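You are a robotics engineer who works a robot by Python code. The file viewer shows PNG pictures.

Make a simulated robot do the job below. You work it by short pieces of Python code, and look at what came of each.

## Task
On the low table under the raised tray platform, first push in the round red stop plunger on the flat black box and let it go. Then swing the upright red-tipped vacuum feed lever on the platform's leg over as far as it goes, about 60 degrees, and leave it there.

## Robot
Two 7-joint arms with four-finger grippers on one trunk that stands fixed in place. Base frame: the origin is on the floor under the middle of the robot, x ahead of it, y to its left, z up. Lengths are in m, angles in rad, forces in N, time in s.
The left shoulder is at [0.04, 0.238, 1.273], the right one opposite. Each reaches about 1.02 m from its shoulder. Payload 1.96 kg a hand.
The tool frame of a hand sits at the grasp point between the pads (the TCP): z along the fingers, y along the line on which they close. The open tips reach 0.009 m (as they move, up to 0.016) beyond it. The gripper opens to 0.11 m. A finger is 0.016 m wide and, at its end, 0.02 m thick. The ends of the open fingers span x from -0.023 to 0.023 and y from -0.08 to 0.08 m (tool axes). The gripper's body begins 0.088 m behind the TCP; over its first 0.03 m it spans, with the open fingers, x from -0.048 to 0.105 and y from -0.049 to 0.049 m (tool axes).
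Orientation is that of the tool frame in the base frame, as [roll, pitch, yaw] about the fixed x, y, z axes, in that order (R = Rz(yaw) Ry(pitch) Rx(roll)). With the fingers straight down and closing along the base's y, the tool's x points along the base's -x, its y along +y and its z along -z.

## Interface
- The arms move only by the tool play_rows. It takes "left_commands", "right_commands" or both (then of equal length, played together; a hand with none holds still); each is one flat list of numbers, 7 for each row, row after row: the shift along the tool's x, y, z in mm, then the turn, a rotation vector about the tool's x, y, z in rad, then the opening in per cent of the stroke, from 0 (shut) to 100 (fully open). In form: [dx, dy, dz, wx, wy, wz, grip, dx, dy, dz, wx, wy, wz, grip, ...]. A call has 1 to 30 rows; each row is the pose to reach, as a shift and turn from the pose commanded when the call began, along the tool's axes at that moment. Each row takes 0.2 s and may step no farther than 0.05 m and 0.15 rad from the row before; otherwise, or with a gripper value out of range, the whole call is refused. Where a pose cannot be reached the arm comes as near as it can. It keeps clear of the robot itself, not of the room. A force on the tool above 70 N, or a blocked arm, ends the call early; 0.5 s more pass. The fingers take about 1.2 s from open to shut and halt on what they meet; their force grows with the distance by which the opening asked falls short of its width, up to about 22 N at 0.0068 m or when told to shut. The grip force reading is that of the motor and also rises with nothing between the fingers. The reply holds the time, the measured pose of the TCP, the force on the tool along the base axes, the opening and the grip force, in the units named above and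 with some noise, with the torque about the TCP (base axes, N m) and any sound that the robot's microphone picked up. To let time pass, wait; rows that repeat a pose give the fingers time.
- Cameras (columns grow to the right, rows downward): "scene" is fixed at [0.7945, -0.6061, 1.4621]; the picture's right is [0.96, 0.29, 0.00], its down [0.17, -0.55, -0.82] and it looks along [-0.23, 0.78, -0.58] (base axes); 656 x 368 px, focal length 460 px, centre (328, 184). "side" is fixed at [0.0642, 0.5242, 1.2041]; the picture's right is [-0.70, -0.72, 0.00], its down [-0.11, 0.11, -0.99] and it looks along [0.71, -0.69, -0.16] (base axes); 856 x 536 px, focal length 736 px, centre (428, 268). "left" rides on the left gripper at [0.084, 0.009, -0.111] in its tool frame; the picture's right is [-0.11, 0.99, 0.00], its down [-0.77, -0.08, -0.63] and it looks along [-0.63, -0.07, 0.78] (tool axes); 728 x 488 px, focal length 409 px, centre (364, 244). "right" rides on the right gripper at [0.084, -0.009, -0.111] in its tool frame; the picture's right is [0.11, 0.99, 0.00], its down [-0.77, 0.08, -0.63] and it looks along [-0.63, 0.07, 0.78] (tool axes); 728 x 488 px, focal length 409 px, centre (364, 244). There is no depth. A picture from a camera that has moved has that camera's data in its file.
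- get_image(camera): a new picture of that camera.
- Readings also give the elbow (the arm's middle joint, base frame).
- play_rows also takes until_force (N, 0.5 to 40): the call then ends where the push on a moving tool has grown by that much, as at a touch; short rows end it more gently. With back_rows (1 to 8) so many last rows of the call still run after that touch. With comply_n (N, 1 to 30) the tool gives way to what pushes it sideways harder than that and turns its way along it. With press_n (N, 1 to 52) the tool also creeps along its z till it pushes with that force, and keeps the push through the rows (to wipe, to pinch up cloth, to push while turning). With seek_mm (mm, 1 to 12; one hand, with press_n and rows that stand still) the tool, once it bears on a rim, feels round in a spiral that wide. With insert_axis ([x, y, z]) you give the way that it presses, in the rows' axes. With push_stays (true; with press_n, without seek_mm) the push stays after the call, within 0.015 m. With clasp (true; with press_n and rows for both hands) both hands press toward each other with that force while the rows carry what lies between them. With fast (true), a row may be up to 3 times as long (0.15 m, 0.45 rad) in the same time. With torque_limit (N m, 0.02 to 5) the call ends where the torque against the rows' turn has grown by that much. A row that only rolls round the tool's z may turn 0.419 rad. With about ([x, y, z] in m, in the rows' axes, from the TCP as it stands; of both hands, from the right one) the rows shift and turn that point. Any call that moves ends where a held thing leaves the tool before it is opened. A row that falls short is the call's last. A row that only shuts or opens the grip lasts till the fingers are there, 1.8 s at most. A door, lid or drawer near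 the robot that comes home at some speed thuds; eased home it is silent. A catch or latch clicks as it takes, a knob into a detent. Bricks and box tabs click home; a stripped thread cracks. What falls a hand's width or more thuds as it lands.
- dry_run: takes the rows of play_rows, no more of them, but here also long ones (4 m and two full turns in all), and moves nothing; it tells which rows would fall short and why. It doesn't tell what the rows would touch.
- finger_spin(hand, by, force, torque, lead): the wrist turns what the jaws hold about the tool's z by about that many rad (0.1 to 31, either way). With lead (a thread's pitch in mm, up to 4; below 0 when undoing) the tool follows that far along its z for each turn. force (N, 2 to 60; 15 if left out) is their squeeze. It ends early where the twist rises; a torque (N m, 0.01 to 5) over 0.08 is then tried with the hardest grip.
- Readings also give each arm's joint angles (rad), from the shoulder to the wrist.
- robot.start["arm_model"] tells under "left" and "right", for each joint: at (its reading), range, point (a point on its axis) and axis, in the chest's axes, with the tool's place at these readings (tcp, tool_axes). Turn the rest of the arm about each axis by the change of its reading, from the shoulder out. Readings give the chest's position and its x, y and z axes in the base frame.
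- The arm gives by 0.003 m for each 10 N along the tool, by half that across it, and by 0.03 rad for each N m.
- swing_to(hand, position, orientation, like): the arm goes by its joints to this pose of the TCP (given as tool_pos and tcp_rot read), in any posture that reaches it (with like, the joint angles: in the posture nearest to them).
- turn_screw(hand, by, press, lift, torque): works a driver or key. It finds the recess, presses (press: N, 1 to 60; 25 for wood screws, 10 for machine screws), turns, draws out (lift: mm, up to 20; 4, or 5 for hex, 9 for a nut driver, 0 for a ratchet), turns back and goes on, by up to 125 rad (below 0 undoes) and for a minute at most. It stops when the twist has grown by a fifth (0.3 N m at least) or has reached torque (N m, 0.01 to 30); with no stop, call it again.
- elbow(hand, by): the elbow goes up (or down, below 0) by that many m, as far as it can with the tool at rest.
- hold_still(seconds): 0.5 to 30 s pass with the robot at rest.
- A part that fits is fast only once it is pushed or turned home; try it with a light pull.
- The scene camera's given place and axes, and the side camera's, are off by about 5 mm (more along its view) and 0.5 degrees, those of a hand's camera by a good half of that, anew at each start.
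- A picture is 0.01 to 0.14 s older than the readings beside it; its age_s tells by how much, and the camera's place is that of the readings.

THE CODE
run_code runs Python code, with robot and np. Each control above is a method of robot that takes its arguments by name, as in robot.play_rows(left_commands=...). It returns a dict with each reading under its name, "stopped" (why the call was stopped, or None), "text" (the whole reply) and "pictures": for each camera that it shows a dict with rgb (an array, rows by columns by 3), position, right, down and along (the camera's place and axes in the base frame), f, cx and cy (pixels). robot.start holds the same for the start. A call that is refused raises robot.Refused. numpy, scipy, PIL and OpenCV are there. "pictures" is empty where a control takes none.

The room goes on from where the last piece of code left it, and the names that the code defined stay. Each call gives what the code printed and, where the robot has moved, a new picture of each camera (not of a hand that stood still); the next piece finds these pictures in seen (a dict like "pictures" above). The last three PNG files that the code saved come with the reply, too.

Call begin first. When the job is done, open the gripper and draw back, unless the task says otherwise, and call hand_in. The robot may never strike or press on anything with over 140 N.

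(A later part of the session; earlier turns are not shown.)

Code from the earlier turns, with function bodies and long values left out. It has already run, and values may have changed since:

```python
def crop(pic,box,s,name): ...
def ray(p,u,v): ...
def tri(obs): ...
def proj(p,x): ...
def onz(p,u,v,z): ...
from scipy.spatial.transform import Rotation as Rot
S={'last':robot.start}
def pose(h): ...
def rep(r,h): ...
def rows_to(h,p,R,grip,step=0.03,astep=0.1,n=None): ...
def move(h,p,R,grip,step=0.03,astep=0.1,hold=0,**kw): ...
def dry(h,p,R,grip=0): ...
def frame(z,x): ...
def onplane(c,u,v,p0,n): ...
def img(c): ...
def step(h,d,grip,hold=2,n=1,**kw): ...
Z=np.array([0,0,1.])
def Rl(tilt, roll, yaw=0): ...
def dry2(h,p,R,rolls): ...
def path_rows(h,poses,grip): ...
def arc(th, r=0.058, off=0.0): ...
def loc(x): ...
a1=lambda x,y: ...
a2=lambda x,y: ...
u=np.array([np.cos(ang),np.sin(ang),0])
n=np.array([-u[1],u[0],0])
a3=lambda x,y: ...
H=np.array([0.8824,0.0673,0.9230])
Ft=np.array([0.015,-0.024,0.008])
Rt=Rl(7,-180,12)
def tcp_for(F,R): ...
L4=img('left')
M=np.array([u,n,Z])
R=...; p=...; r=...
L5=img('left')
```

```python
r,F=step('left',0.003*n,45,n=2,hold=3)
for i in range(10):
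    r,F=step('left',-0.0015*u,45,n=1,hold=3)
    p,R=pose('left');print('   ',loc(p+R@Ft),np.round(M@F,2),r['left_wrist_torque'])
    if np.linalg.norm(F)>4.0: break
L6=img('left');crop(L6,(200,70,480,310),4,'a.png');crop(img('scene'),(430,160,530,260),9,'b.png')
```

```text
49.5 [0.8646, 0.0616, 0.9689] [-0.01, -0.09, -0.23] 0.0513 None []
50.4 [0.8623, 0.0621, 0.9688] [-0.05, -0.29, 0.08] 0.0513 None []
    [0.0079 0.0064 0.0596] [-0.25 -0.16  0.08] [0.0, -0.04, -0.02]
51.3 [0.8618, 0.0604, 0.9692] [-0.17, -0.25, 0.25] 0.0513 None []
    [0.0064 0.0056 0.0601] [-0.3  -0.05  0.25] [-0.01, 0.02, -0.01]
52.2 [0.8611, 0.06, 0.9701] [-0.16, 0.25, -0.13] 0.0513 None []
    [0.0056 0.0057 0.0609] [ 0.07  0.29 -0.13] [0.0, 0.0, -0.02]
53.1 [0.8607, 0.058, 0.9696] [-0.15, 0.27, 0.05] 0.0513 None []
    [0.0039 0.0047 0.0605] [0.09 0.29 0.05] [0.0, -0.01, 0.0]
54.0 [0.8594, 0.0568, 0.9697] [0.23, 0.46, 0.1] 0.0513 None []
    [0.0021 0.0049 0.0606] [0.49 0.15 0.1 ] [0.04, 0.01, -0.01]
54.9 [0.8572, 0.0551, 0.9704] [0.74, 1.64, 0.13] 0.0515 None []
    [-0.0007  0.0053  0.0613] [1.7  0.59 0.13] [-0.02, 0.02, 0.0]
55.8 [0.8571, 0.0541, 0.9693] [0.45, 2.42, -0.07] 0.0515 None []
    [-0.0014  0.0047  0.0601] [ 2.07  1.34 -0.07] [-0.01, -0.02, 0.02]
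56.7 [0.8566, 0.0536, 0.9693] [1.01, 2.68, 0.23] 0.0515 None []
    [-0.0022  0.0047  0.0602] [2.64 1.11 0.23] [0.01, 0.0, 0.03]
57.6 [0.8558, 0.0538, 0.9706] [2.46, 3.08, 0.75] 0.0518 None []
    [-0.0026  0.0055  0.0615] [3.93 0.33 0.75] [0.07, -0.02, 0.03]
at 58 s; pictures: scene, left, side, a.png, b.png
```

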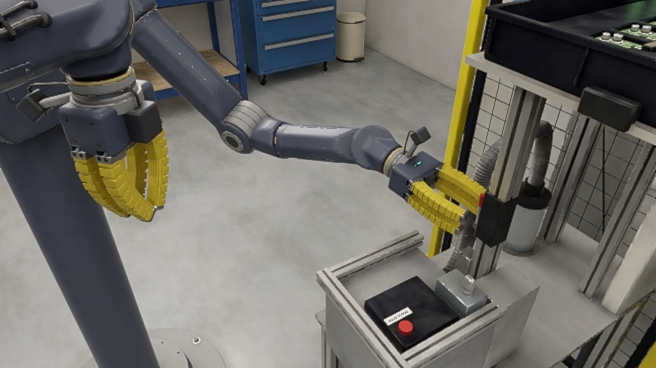

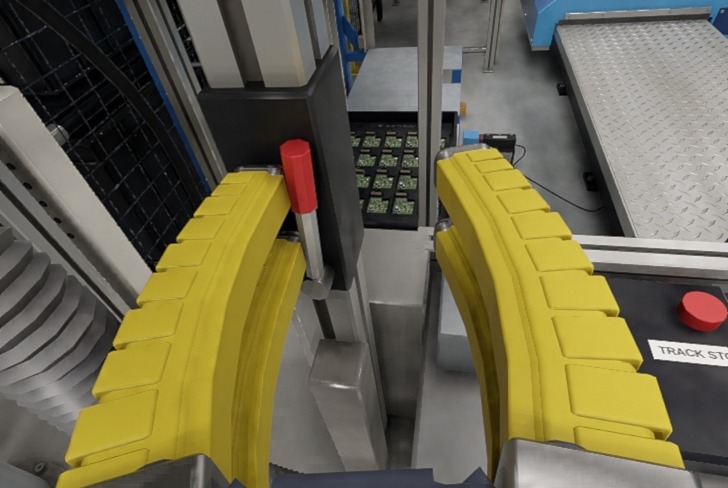

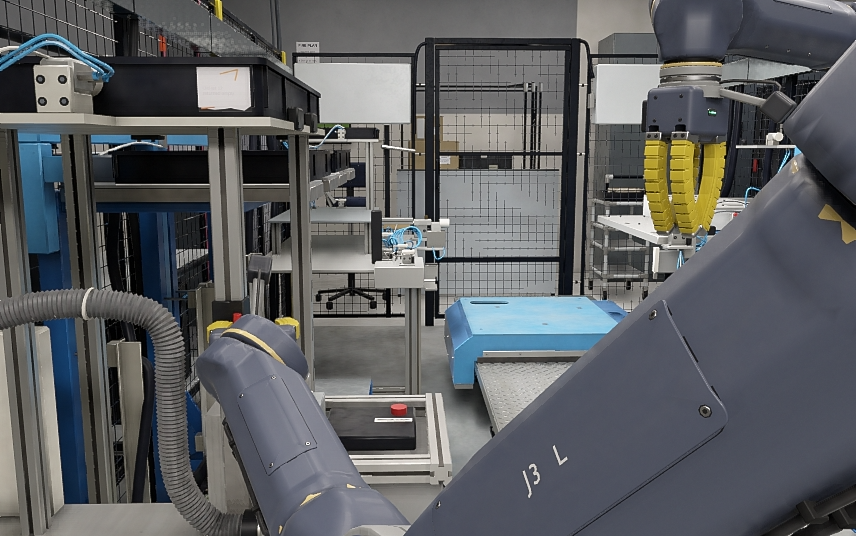

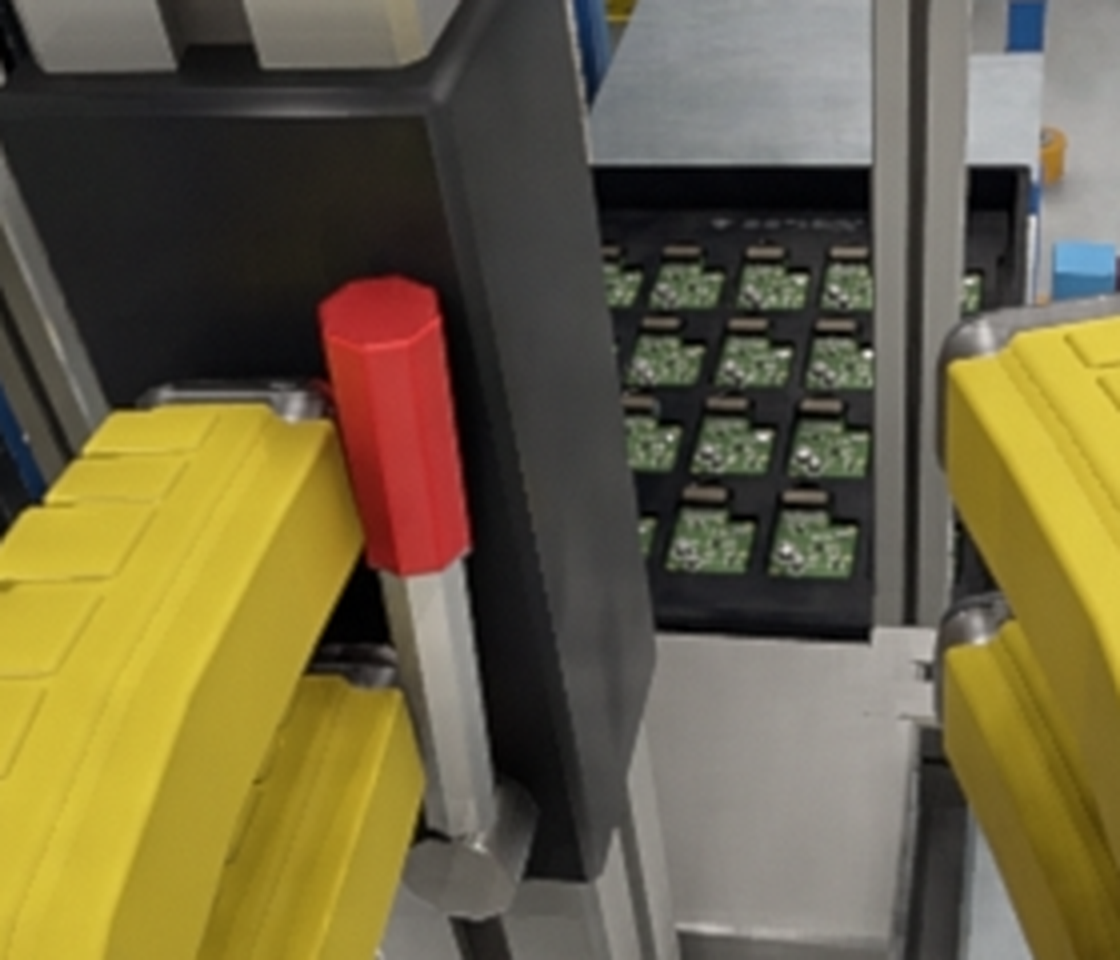

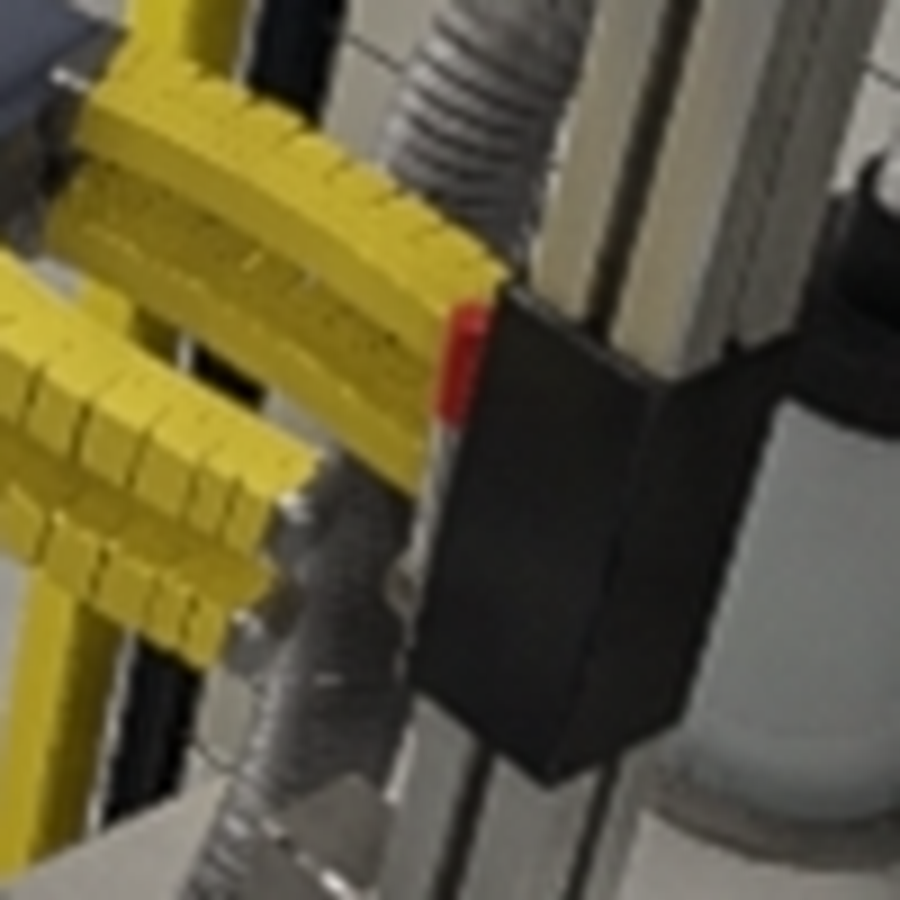

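```python
for c,uv in((L5,(200+461/4,70+323/4)),(L6,(200+380/4,70+310/4))):
    q=loc(onplane(c,*uv,H,n));print(q,np.degrees(np.arctan2(-q[0],q[2])))
F2=np.array([0.015,-0.024,0.014])
p,R=pose('left');f0=M@(p+R@F2-H);print(f0)
th0=4.5
t0=np.radians(th0)
rad=lambda t:-np.sin(t)*u+np.cos(t)*Z
tan=lambda t:np.cos(t)*u+np.sin(t)*Z
d0=p+R@F2-H;r0=d0@rad(t0);s0=d0@tan(t0);n0=d0@n;print(r0,s0,n0)
def arcpose(th):
    t=np.radians(th)
    tilt=np.interp(th,[0,30,60],[7,8,22]);yaw=np.interp(th,[0,30,60],[12,12,-3])
    lead=np.interp(th,[th0,10,35,60],[-th0,3,3,0])
    dn=np.interp(th,[0,38,50],[0,0,-0.004])
    R=Rot.from_rotvec(-n*np.radians(th+lead)).as_matrix()@Rl(tilt,-180,yaw)
    Fp=H+r0*rad(t)+s0*tan(t)+(n0+dn)*n
    return Fp-R@F2,R
ps=[arcpose(t) for t in np.arange(6,70,3)]
print(robot.dry_run(left_commands=path_rows('left',ps,45))['text'])
for th in (10,20,30,40,50,60,66):
    p,R=arcpose(th)
    cs=[p+R@[x,y,z] for x in(-0.055,0.05) for y in(-0.05,0.05) for z in(-0.088,-0.16)]
    tips=[loc(p+R@[x,y,0.015]) for x in(0.02,-0.01) for y in(-0.026,-0.042)]
    print(th,'lowest body',np.round(min(c[2] for c in cs),3),'wrist',np.round(p-0.228*R[:,2],3),np.array(tips)[:,:2].tolist())
```

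```text
[-0.0002 -0.      0.0715] 0.16026749672679927
[-0.0051  0.      0.0699] 4.172984476079507
[-0.00133786 -0.00032781  0.06078526]
0.06070284573981883 0.003435423264677969 -0.00032781278625916354
every row is in reach
10 lowest body 0.907 wrist [0.658 0.166 0.982] [[-0.006, -0.0015], [0.0092, 0.0018], [-0.0001, 0.0022], [0.0152, 0.0056]]
20 lowest body 0.893 wrist [0.651 0.159 0.968] [[-0.0173, -0.0015], [-0.0029, 0.0018], [-0.0064, 0.0024], [0.008, 0.0057]]
30 lowest body 0.879 wrist [0.646 0.154 0.953] [[-0.0281, -0.0016], [-0.0149, 0.0018], [-0.0126, 0.0025], [0.0005, 0.0058]]
40 lowest body 0.879 wrist [0.643 0.154 0.964] [[-0.0379, -0.0028], [-0.0261, -0.0009], [-0.0187, 0.0037], [-0.007, 0.0057]]
50 lowest body 0.881 wrist [0.64  0.146 0.976] [[-0.0465, -0.0067], [-0.0365, -0.0061], [-0.0244, 0.0022], [-0.0143, 0.0028]]
60 lowest body 0.884 wrist [0.633 0.133 0.984] [[-0.0536, -0.0072], [-0.0456, -0.0081], [-0.0292, 0.004], [-0.0212, 0.0032]]
66 lowest body 0.878 wrist [0.629 0.129 0.971] [[-0.0572, -0.0072], [-0.0507, -0.0081], [-0.0315, 0.004], [-0.025, 0.0032]]
at 58 s; pictures: scene, side
```

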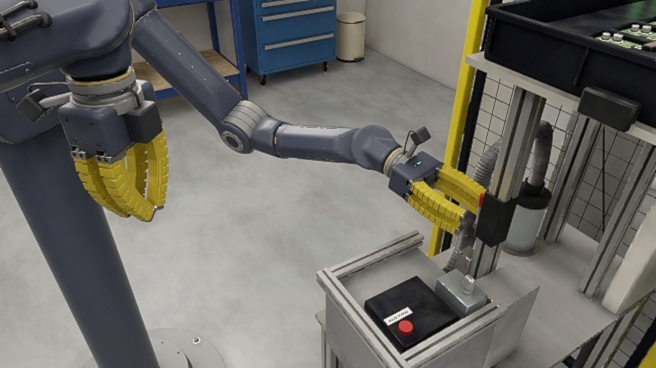

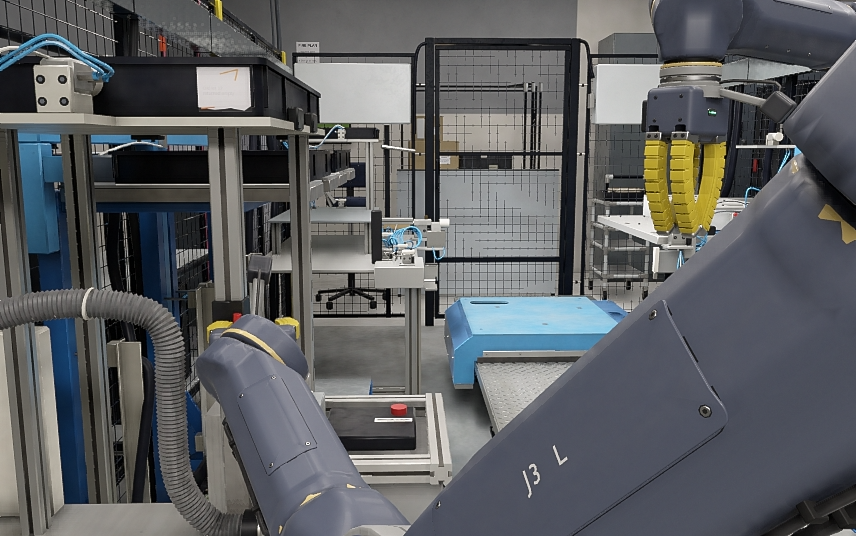

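```python
def swing(ths,**kw):
    c=path_rows('left',[arcpose(t) for t in ths],45);c+=c[-7:]*3
    r=robot.play_rows(left_commands=c,**kw);S['last']={**S['last'],**r}
    F=np.array(r.get('left_mean force',r['left_contact_force']));p,R=pose('left');d=p+R@F2-H
    t=np.radians(ths[-1])
    print(ths[-1],'finger',np.round(np.degrees(np.arctan2(-d@u,d[2])),1),np.round(np.hypot(d@u,d[2]),4),np.round(d@n,4),'F tan/n/rad',np.round([F@tan(t),F@n,F@rad(t)],2),'tq n',np.round(np.array(r['left_wrist_torque'])@n,3),r['left_gripper_width'],r['stopped'],[l for l in r['text'].split('\n') if 'heard' in l],r['left_elbow'])
    return r,F
for ths in ([5.5,6.5,7.5],[8.5,9.5,10.5],[12,13.5,15],[16.5,18,20],[21.5,23,25]):
    r,F=swing(ths,until_force=6)
    if r['stopped'] or np.linalg.norm(F)>6: break
L7=img('left');crop(L7,(200,70,480,310),4,'a.png');crop(img('scene'),(400,150,530,280),7,'b.png')
```

```text
7.5 finger 5.5 0.0615 -0.0005 F tan/n/rad [ 0.22  0.57 -0.09] tq n 0.014 0.0511 None [] [0.3339, 0.2713, 0.9415]
10.5 finger 8.3 0.06 -0.0003 F tan/n/rad [ 0.29  0.45 -0.4 ] tq n 0.007 0.0511 None [] [0.3322, 0.2744, 0.9437]
15 finger 12.0 0.0602 -0.0009 F tan/n/rad [ 0.39 -0.24 -0.2 ] tq n -0.021 0.0511 None [] [0.3305, 0.282, 0.9448]
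20 finger 15.0 0.0611 -0.0002 F tan/n/rad [0.29 0.   0.24] tq n 0.027 0.0511 None [] [0.3296, 0.2867, 0.9384]
25 finger 23.7 0.0617 -0.0005 F tan/n/rad [0.77 0.77 0.09] tq n -0.007 0.0511 None [] [0.3311, 0.2888, 0.9429]
at 65 s; pictures: scene, left, side, a.png, b.png
```

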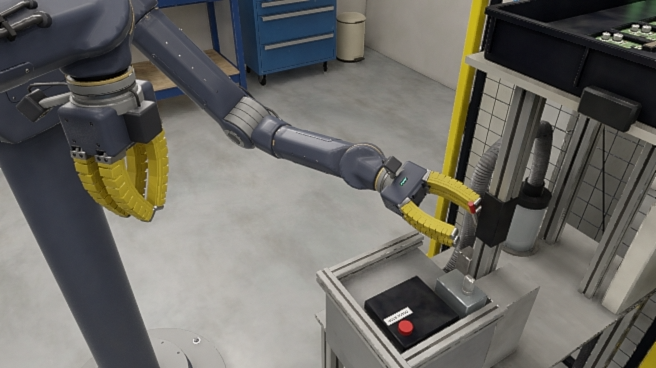

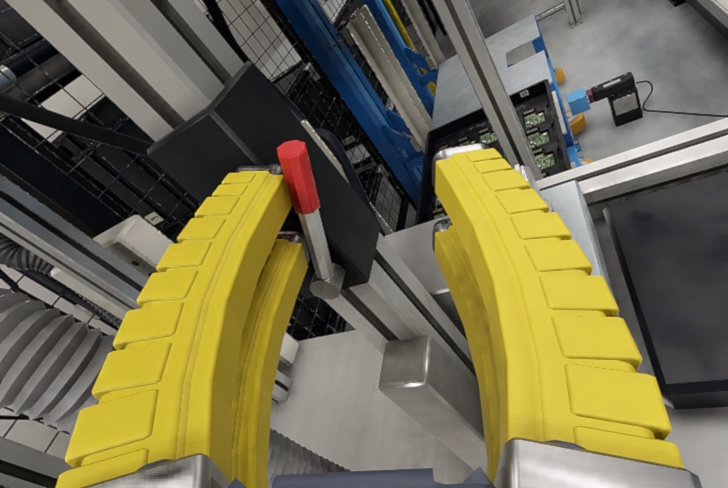

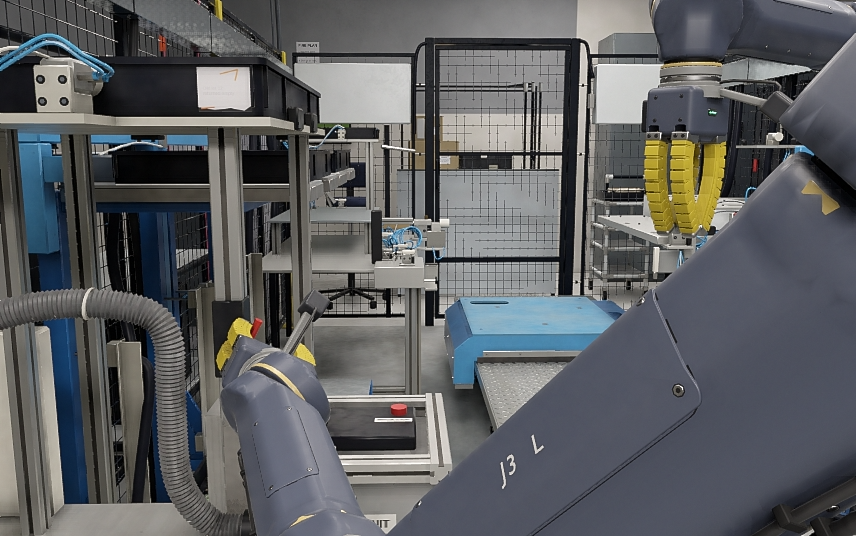

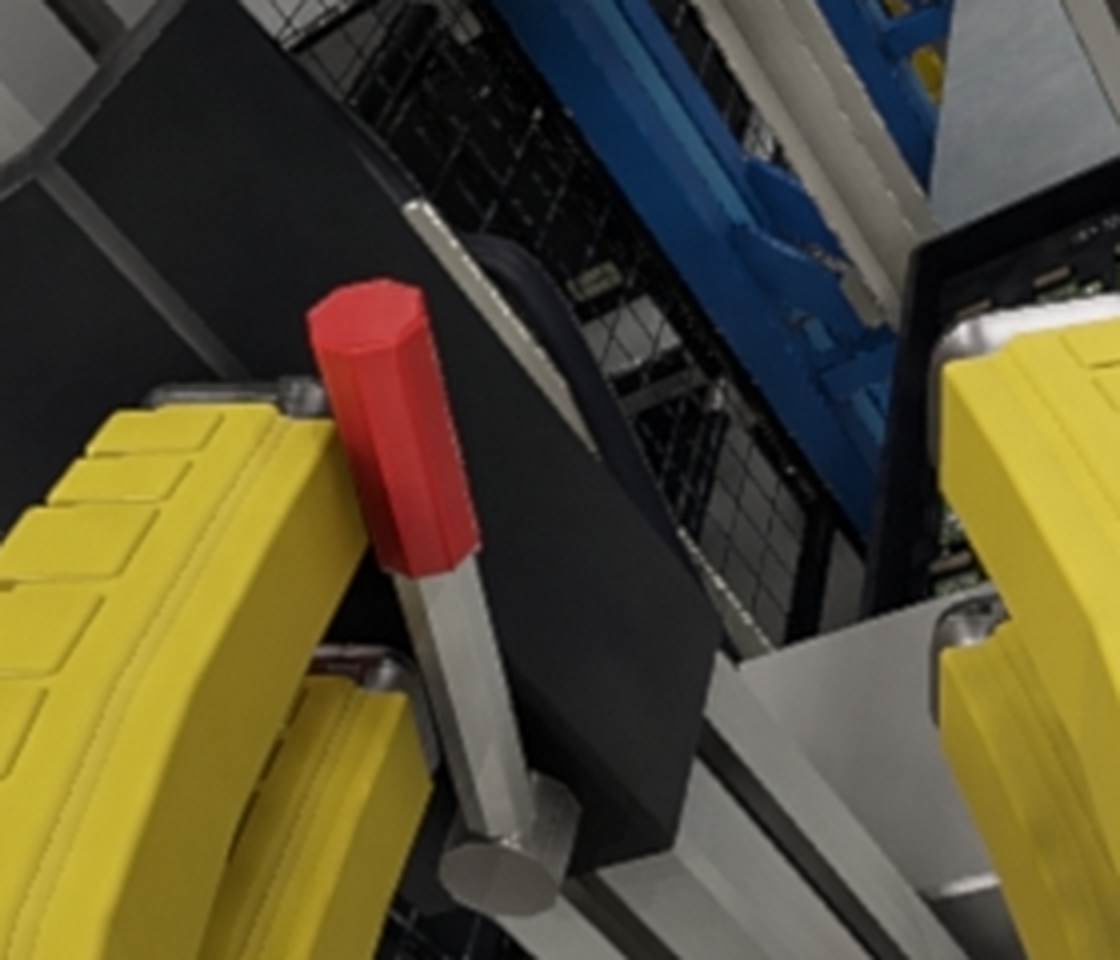

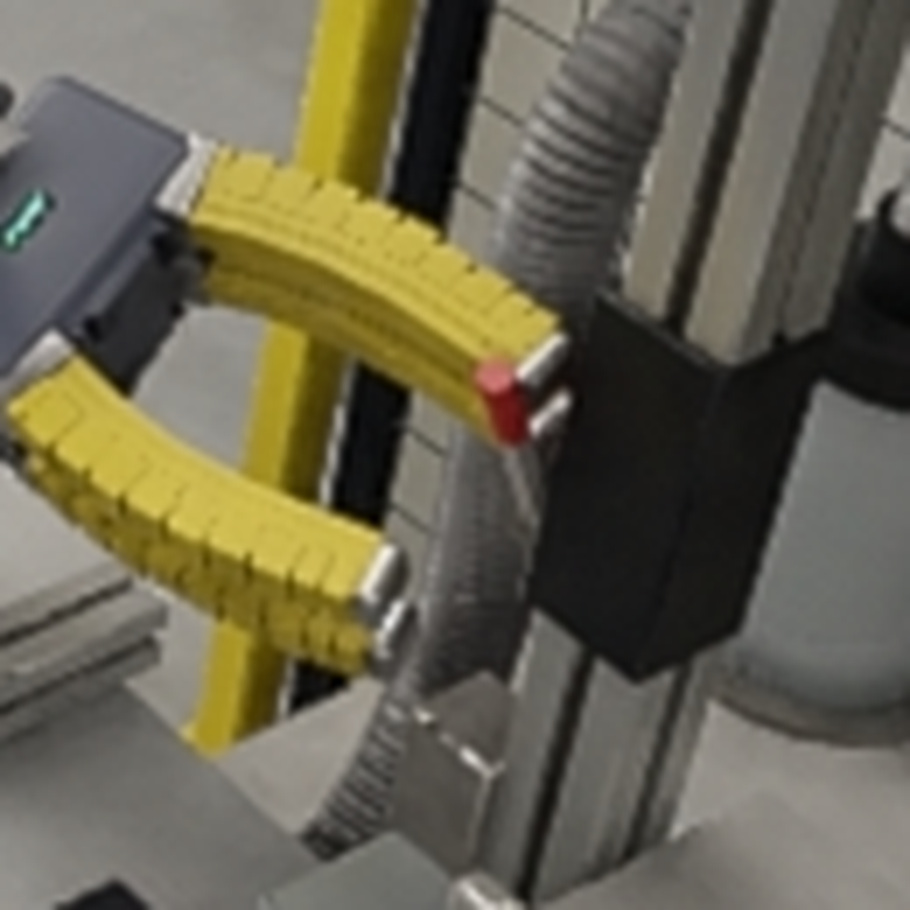

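```python
for ths in ([26.5,28,30],[31.5,33,35],[36.5,38,40],[41.5,43,45],[46.5,48,50]):
    r,F=swing(ths,until_force=6)
    if r['stopped'] or np.linalg.norm(F)>6: break
L8=img('left');crop(L8,(200,70,480,330),4,'a.png');crop(img('scene'),(380,160,530,300),6,'b.png')
```

```text
30 finger 25.9 0.0604 -0.0014 F tan/n/rad [ 0.01  0.13 -0.28] tq n 0.014 0.0511 None [] [0.3324, 0.295, 0.942]
35 finger 31.4 0.0609 -0.0001 F tan/n/rad [ 0.3   0.31 -0.31] tq n -0.006 0.0511 None [] [0.3272, 0.2948, 0.9433]
40 finger 37.7 0.0591 -0.0005 F tan/n/rad [0.53 0.49 0.16] tq n 0.051 0.0511 None [] [0.328, 0.2927, 0.9407]
45 finger 41.5 0.0609 -0.0025 F tan/n/rad [-0.22 -0.15 -0.04] tq n -0.001 0.0511 None [] [0.3293, 0.2908, 0.9399]
50 finger 46.5 0.0599 -0.0048 F tan/n/rad [-0.42  0.13 -0.17] tq n -0.014 0.0511 None ['heard: click'] [0.3269, 0.2882, 0.938]
at 72 s; pictures: scene, left, side, a.png, b.png
```

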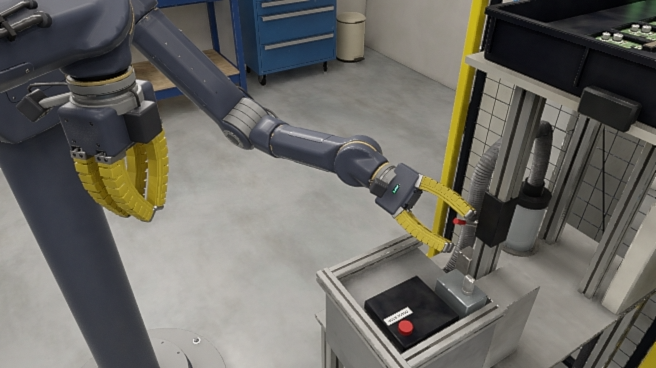

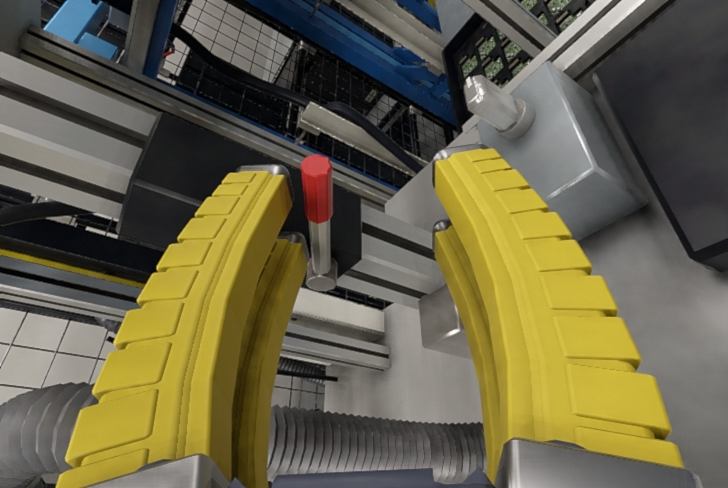

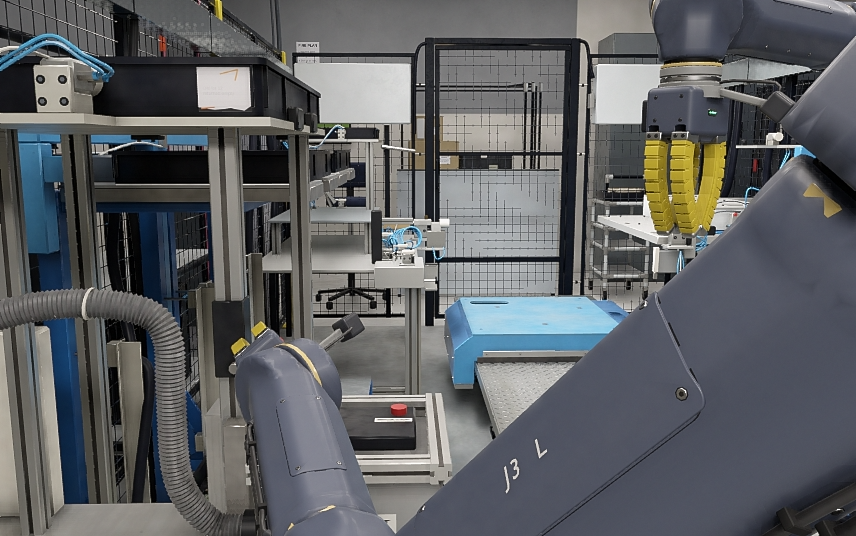

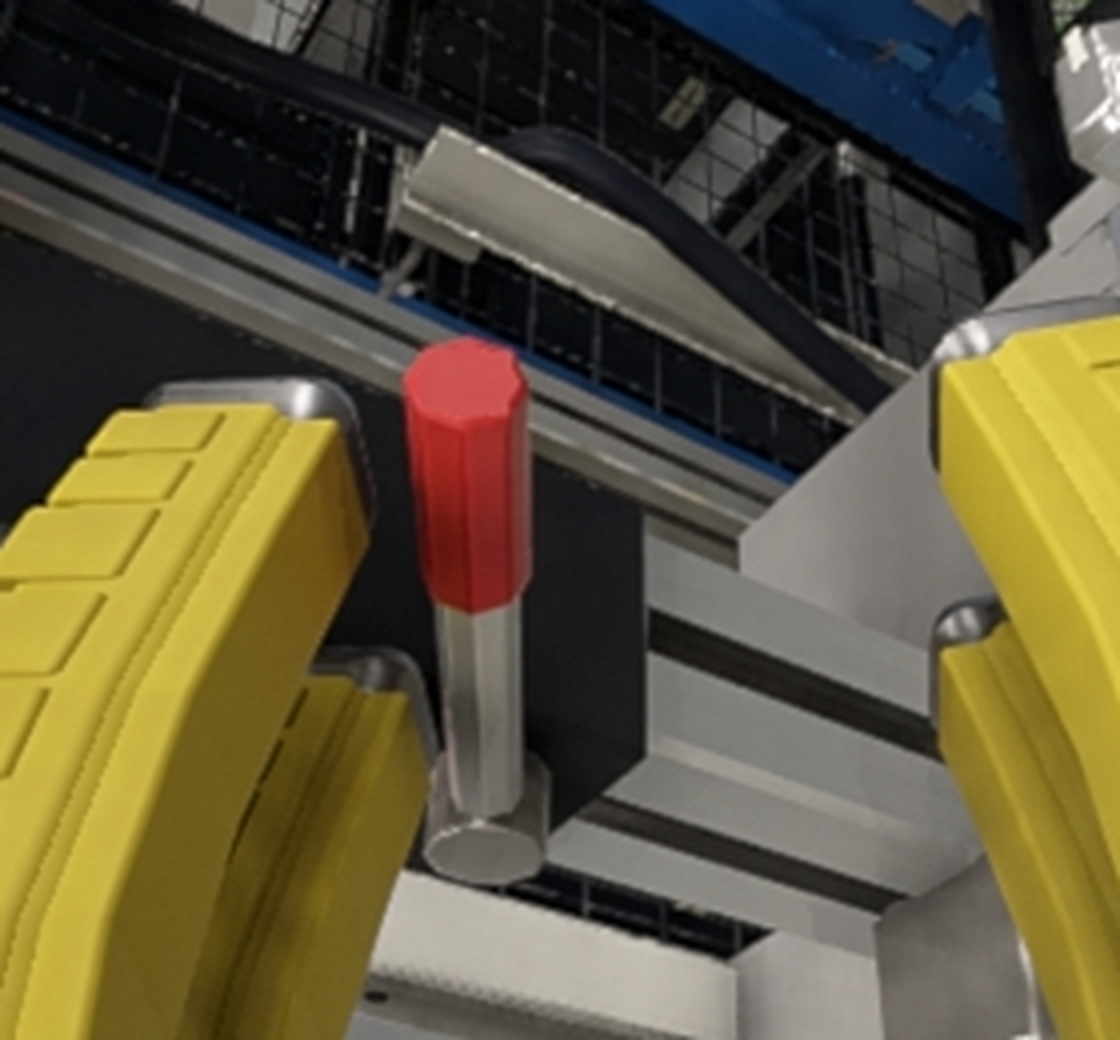

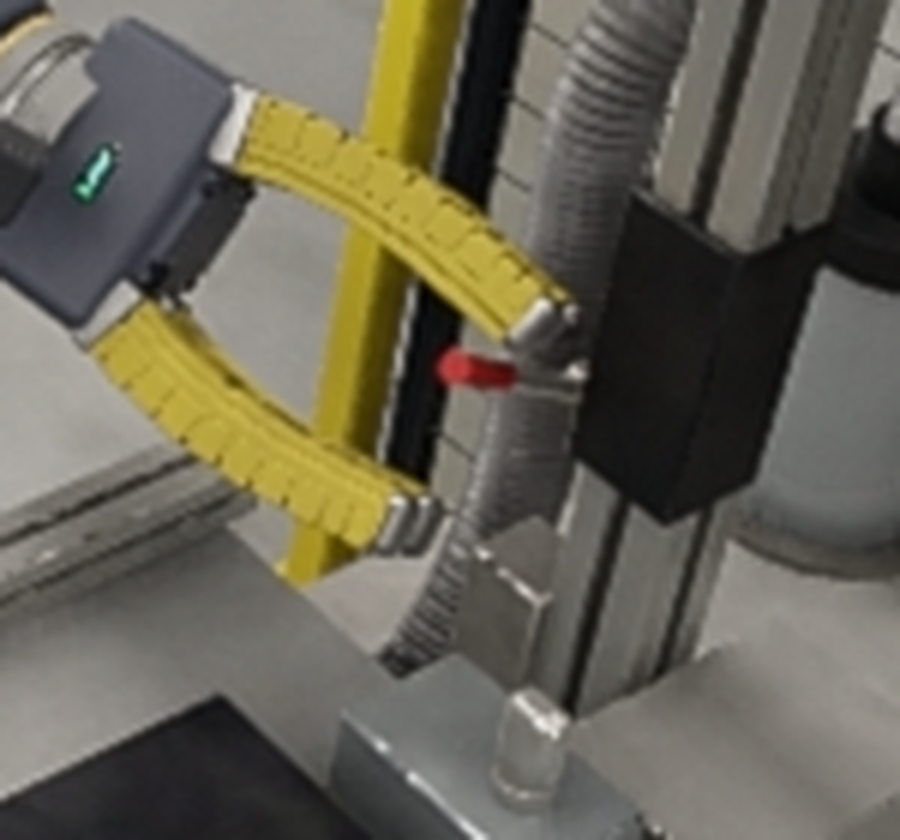

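```python
q=loc(onplane(L8,200+465/4,70+378/4,H,n));hq=loc(onplane(L8,200+484/4,70+852/4,H+0.003*n,n));print(q,hq,np.degrees(np.arctan2(-(q-hq)[0],(q-hq)[2])))
for t in (52,54,56,57.5,59,60.5,62,63.5,65,66.5):
    r,F=swing([t-1,t],until_force=5)
    if r['stopped'] or np.linalg.norm(F)>3.5: break
L9=img('left');crop(L9,(200,70,480,330),4,'a.png');crop(img('scene'),(380,160,530,300),6,'b.png')
```

```text
[-0.0588  0.      0.0385] [0.0063 0.003  0.0016] 60.454556215124505
52 finger 49.4 0.0633 -0.0031 F tan/n/rad [-0.19  0.22  0.13] tq n 0.014 0.0511 None [] [0.3264, 0.2875, 0.9392]
54 finger 50.6 0.0616 -0.005 F tan/n/rad [-0.03  0.06  0.1 ] tq n -0.0 0.0511 None [] [0.3283, 0.2846, 0.9384]
56 finger 51.8 0.0592 -0.0038 F tan/n/rad [ 0.84  0.39 -0.2 ] tq n 0.008 0.0511 None [] [0.3252, 0.2831, 0.9324]
57.5 finger 52.1 0.0619 -0.004 F tan/n/rad [ 5.08 -0.43 -1.33] tq n 0.035 0.0516 stopped in row 4 (left hand): the force on the tool changed by as much as was asked; the commanded pose now lies on the row's line, as far along as the tool got [] [0.3266, 0.2743, 0.9368]
at 76 s; pictures: scene, left, side, a.png, b.png
```

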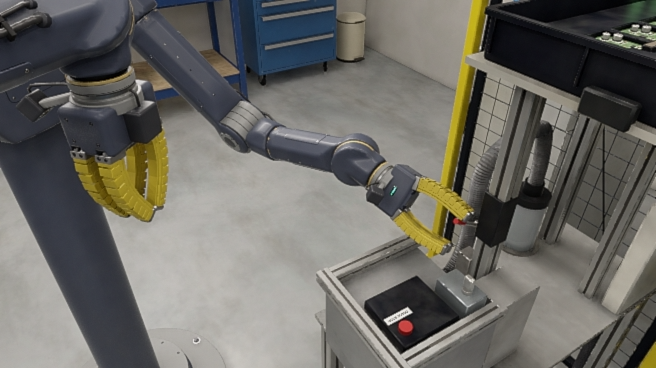

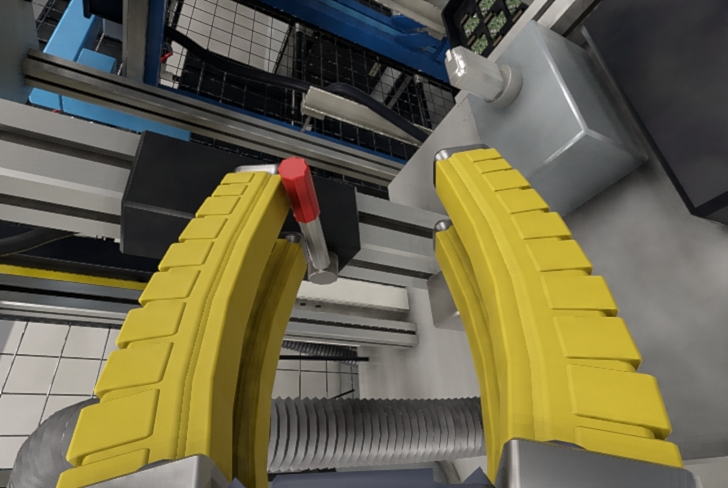

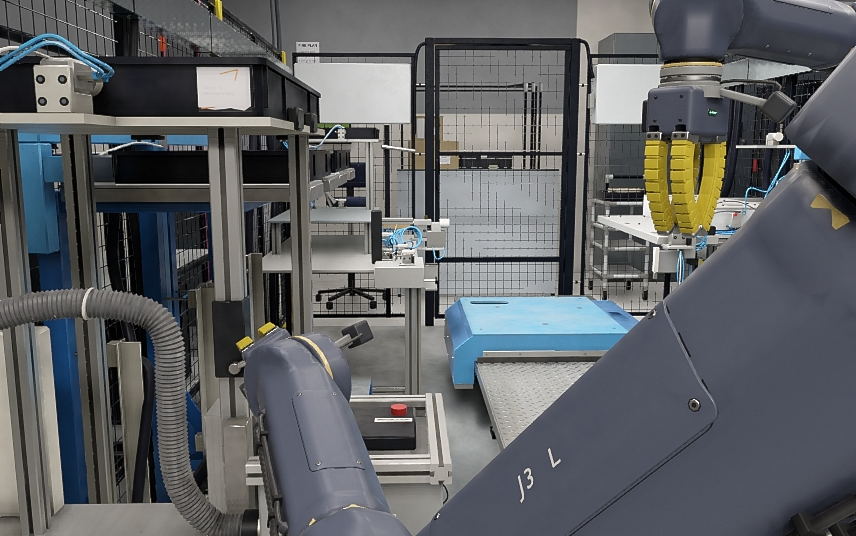

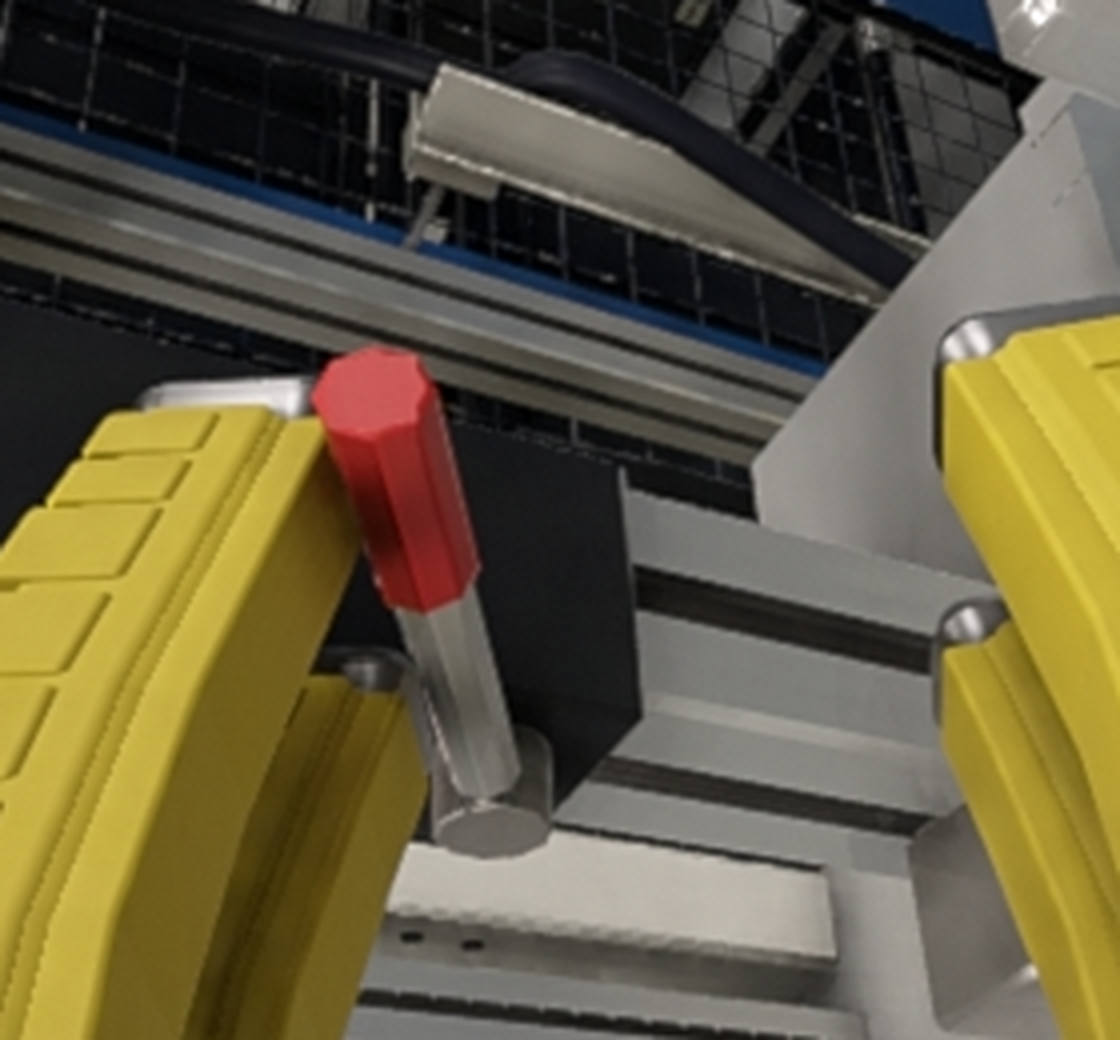

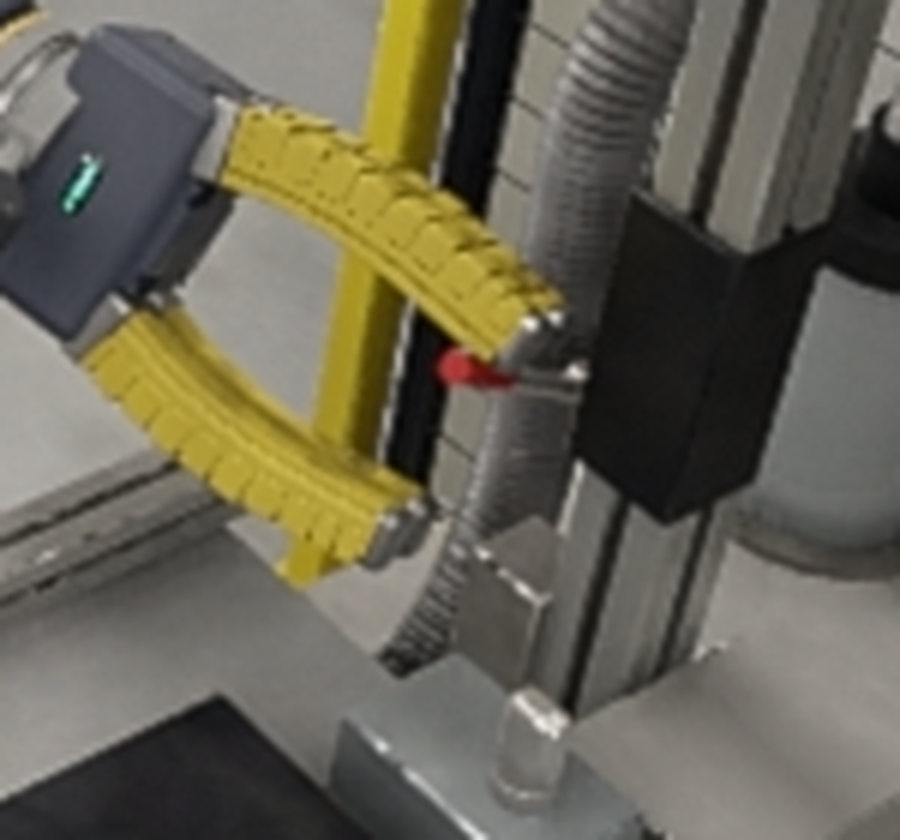

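```python
t=np.radians(57)
r,F=step('left',0.008*tan(t),45,n=4,hold=1)
r,F=step('left',0.04*n+0.006*Z,45,n=8,hold=0,until_force=5)
r,F=step('left',0.09*n+0.05*Z-0.01*u,45,n=8,hold=0)
p,R=pose('left');print(loc(p))
dry('left',[0.62,0.24,1.12],Rl(25,-180),45)
```

```text
77.5 [0.8376, 0.0421, 0.9423] [0.5, -0.8, -0.4] 0.0512 None []
79.5 [0.8076, 0.0683, 0.9474] [-0.4, 0.5, 0.2] 0.0512 None []
81.2 [0.752, 0.1121, 0.9877] [-0.1, 0.1, 0.1] 0.0512 None ['left hand out of reach, approached as far as the arm can: row 7 (row 7: joint 5 at its end (1 is at the shoulder); short by 0.008 m and 0.0 rad)']
[-0.057   0.1255  0.0647]
left hand would fall short: row 1, 2 (row 1: joint 5 at its end (1 is at the shoulder); short by 0.017 m and 0.07 rad; another posture of the arm reaches the last pose)
at 81 s; pictures: scene, left, side
```

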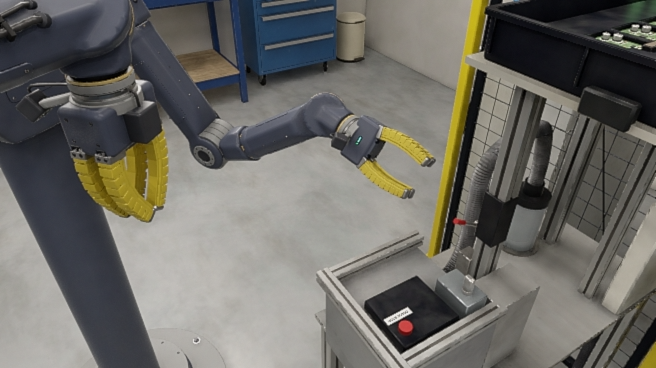

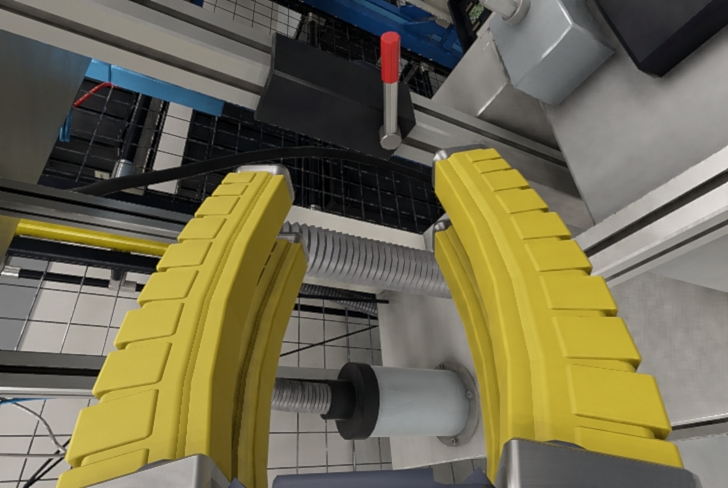

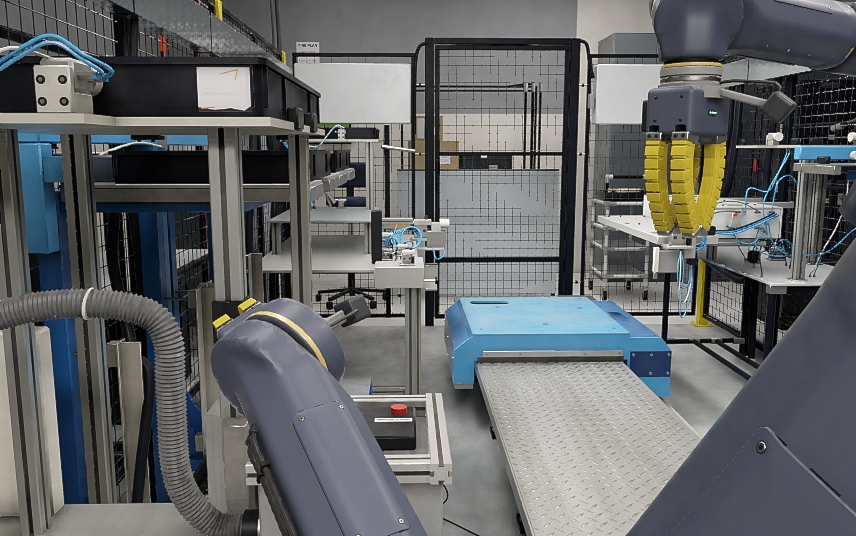

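```python
p,R=pose('left')
ok=None
for way in ([(p+[0,0.03,0.02],Rl(20,-140)),([0.62,0.25,1.14],Rl(35,-150))],[(p+[0,0.03,0.02],Rl(25,-180)),([0.62,0.25,1.14],Rl(35,-180))],[(p+[0,0.04,0.02],Rl(25,-180,-8)),([0.62,0.25,1.14],Rl(35,-180,-8))]):
    tx=robot.dry_run(left_commands=path_rows('left',way,45))['text'];print(tx)
    if ok is None and 'every row' in tx: ok=way
if ok:
    for q,Rq in ok: r=move('left',q,Rq,45,step=0.02,astep=0.08)
    r=robot.play_rows(left_commands=[0,0,0,0,0,0,100],right_commands=[0,0,0,0,0,0,100]);rep(r,'left');rep(r,'right')
    r=robot.hold_still(seconds=2)
    crop(img('side'),(180,270,460,500),4,'a.png')
```

```text
every row is in reach
every row is in reach
every row is in reach
t 82.9 stop None {'tool_pos': [0.7505, 0.1417, 1.0065], 'tcp_rot': [-2.081, -0.796, -1.946], 'contact_force': [0.2, -0.5, 0.8], 'wrist_torque': [0.0, -0.02, 0.0], 'gripper_width': 0.0512, 'gripper_force': 2.1, 'joint angles': [0.552, 0.237, -0.152, 1.642, -2.546, 1.258, -1.587], 'elbow': [0.2939, 0.3376, 0.9232], "joints allow a turn about the tool's z of": [3.316, -4.887]}
t 85.6 stop None {'tool_pos': [0.6199, 0.2515, 1.1403], 'tcp_rot': [-2.521, -0.794, -1.544], 'contact_force': [0.3, 0.1, -0.1], 'wrist_torque': [-0.01, -0.01, -0.01], 'gripper_width': 0.0512, 'gripper_force': 3.1, 'joint angles': [0.668, 0.646, -0.15, 2.068, -2.546, 1.806, -1.14], 'elbow': [0.2866, 0.499, 1.0136], "joints allow a turn about the tool's z of": [2.269, -4.363]}
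t 86.7 stop None {'tool_pos': [0.6202, 0.2519, 1.1402], 'tcp_rot': [-2.521, -0.794, -1.544], 'contact_force': [0.4, 0.4, 0.2], 'mean force': [0.26, -0.21, 0.07], 'wrist_torque': [0.0, 0.01, 0.02], 'gripper_width': 0.11, 'gripper_force': 0.1, 'joint angles': [0.668, 0.646, -0.152, 2.066, -2.545, 1.805, -1.14], 'elbow': [0.2866, 0.499, 1.0136], "joints allow a turn about the tool's z of": [2.269, -4.363]}
t 86.7 stop None {'tool_pos': [0.4509, -0.2504, 1.1235], 'tcp_rot': [3.138, 0.001, -3.141], 'contact_force': [-0.4, -0.1, 0.1], 'mean force': [-0.07, 0.07, -0.04], 'wrist_torque': [0.0, -0.01, -0.02], 'gripper_width': 0.1094, 'gripper_force': 0.1, 'joint angles': [1.759, 0.927, -1.571, 2.217, -2.04, 1.981, -2.499], 'elbow': [0.3269, -0.5699, 1.3284], "joints allow a turn about the tool's z of": [5.934, -0.524]}
at 89 s; pictures: scene, right, left, side, a.png
```

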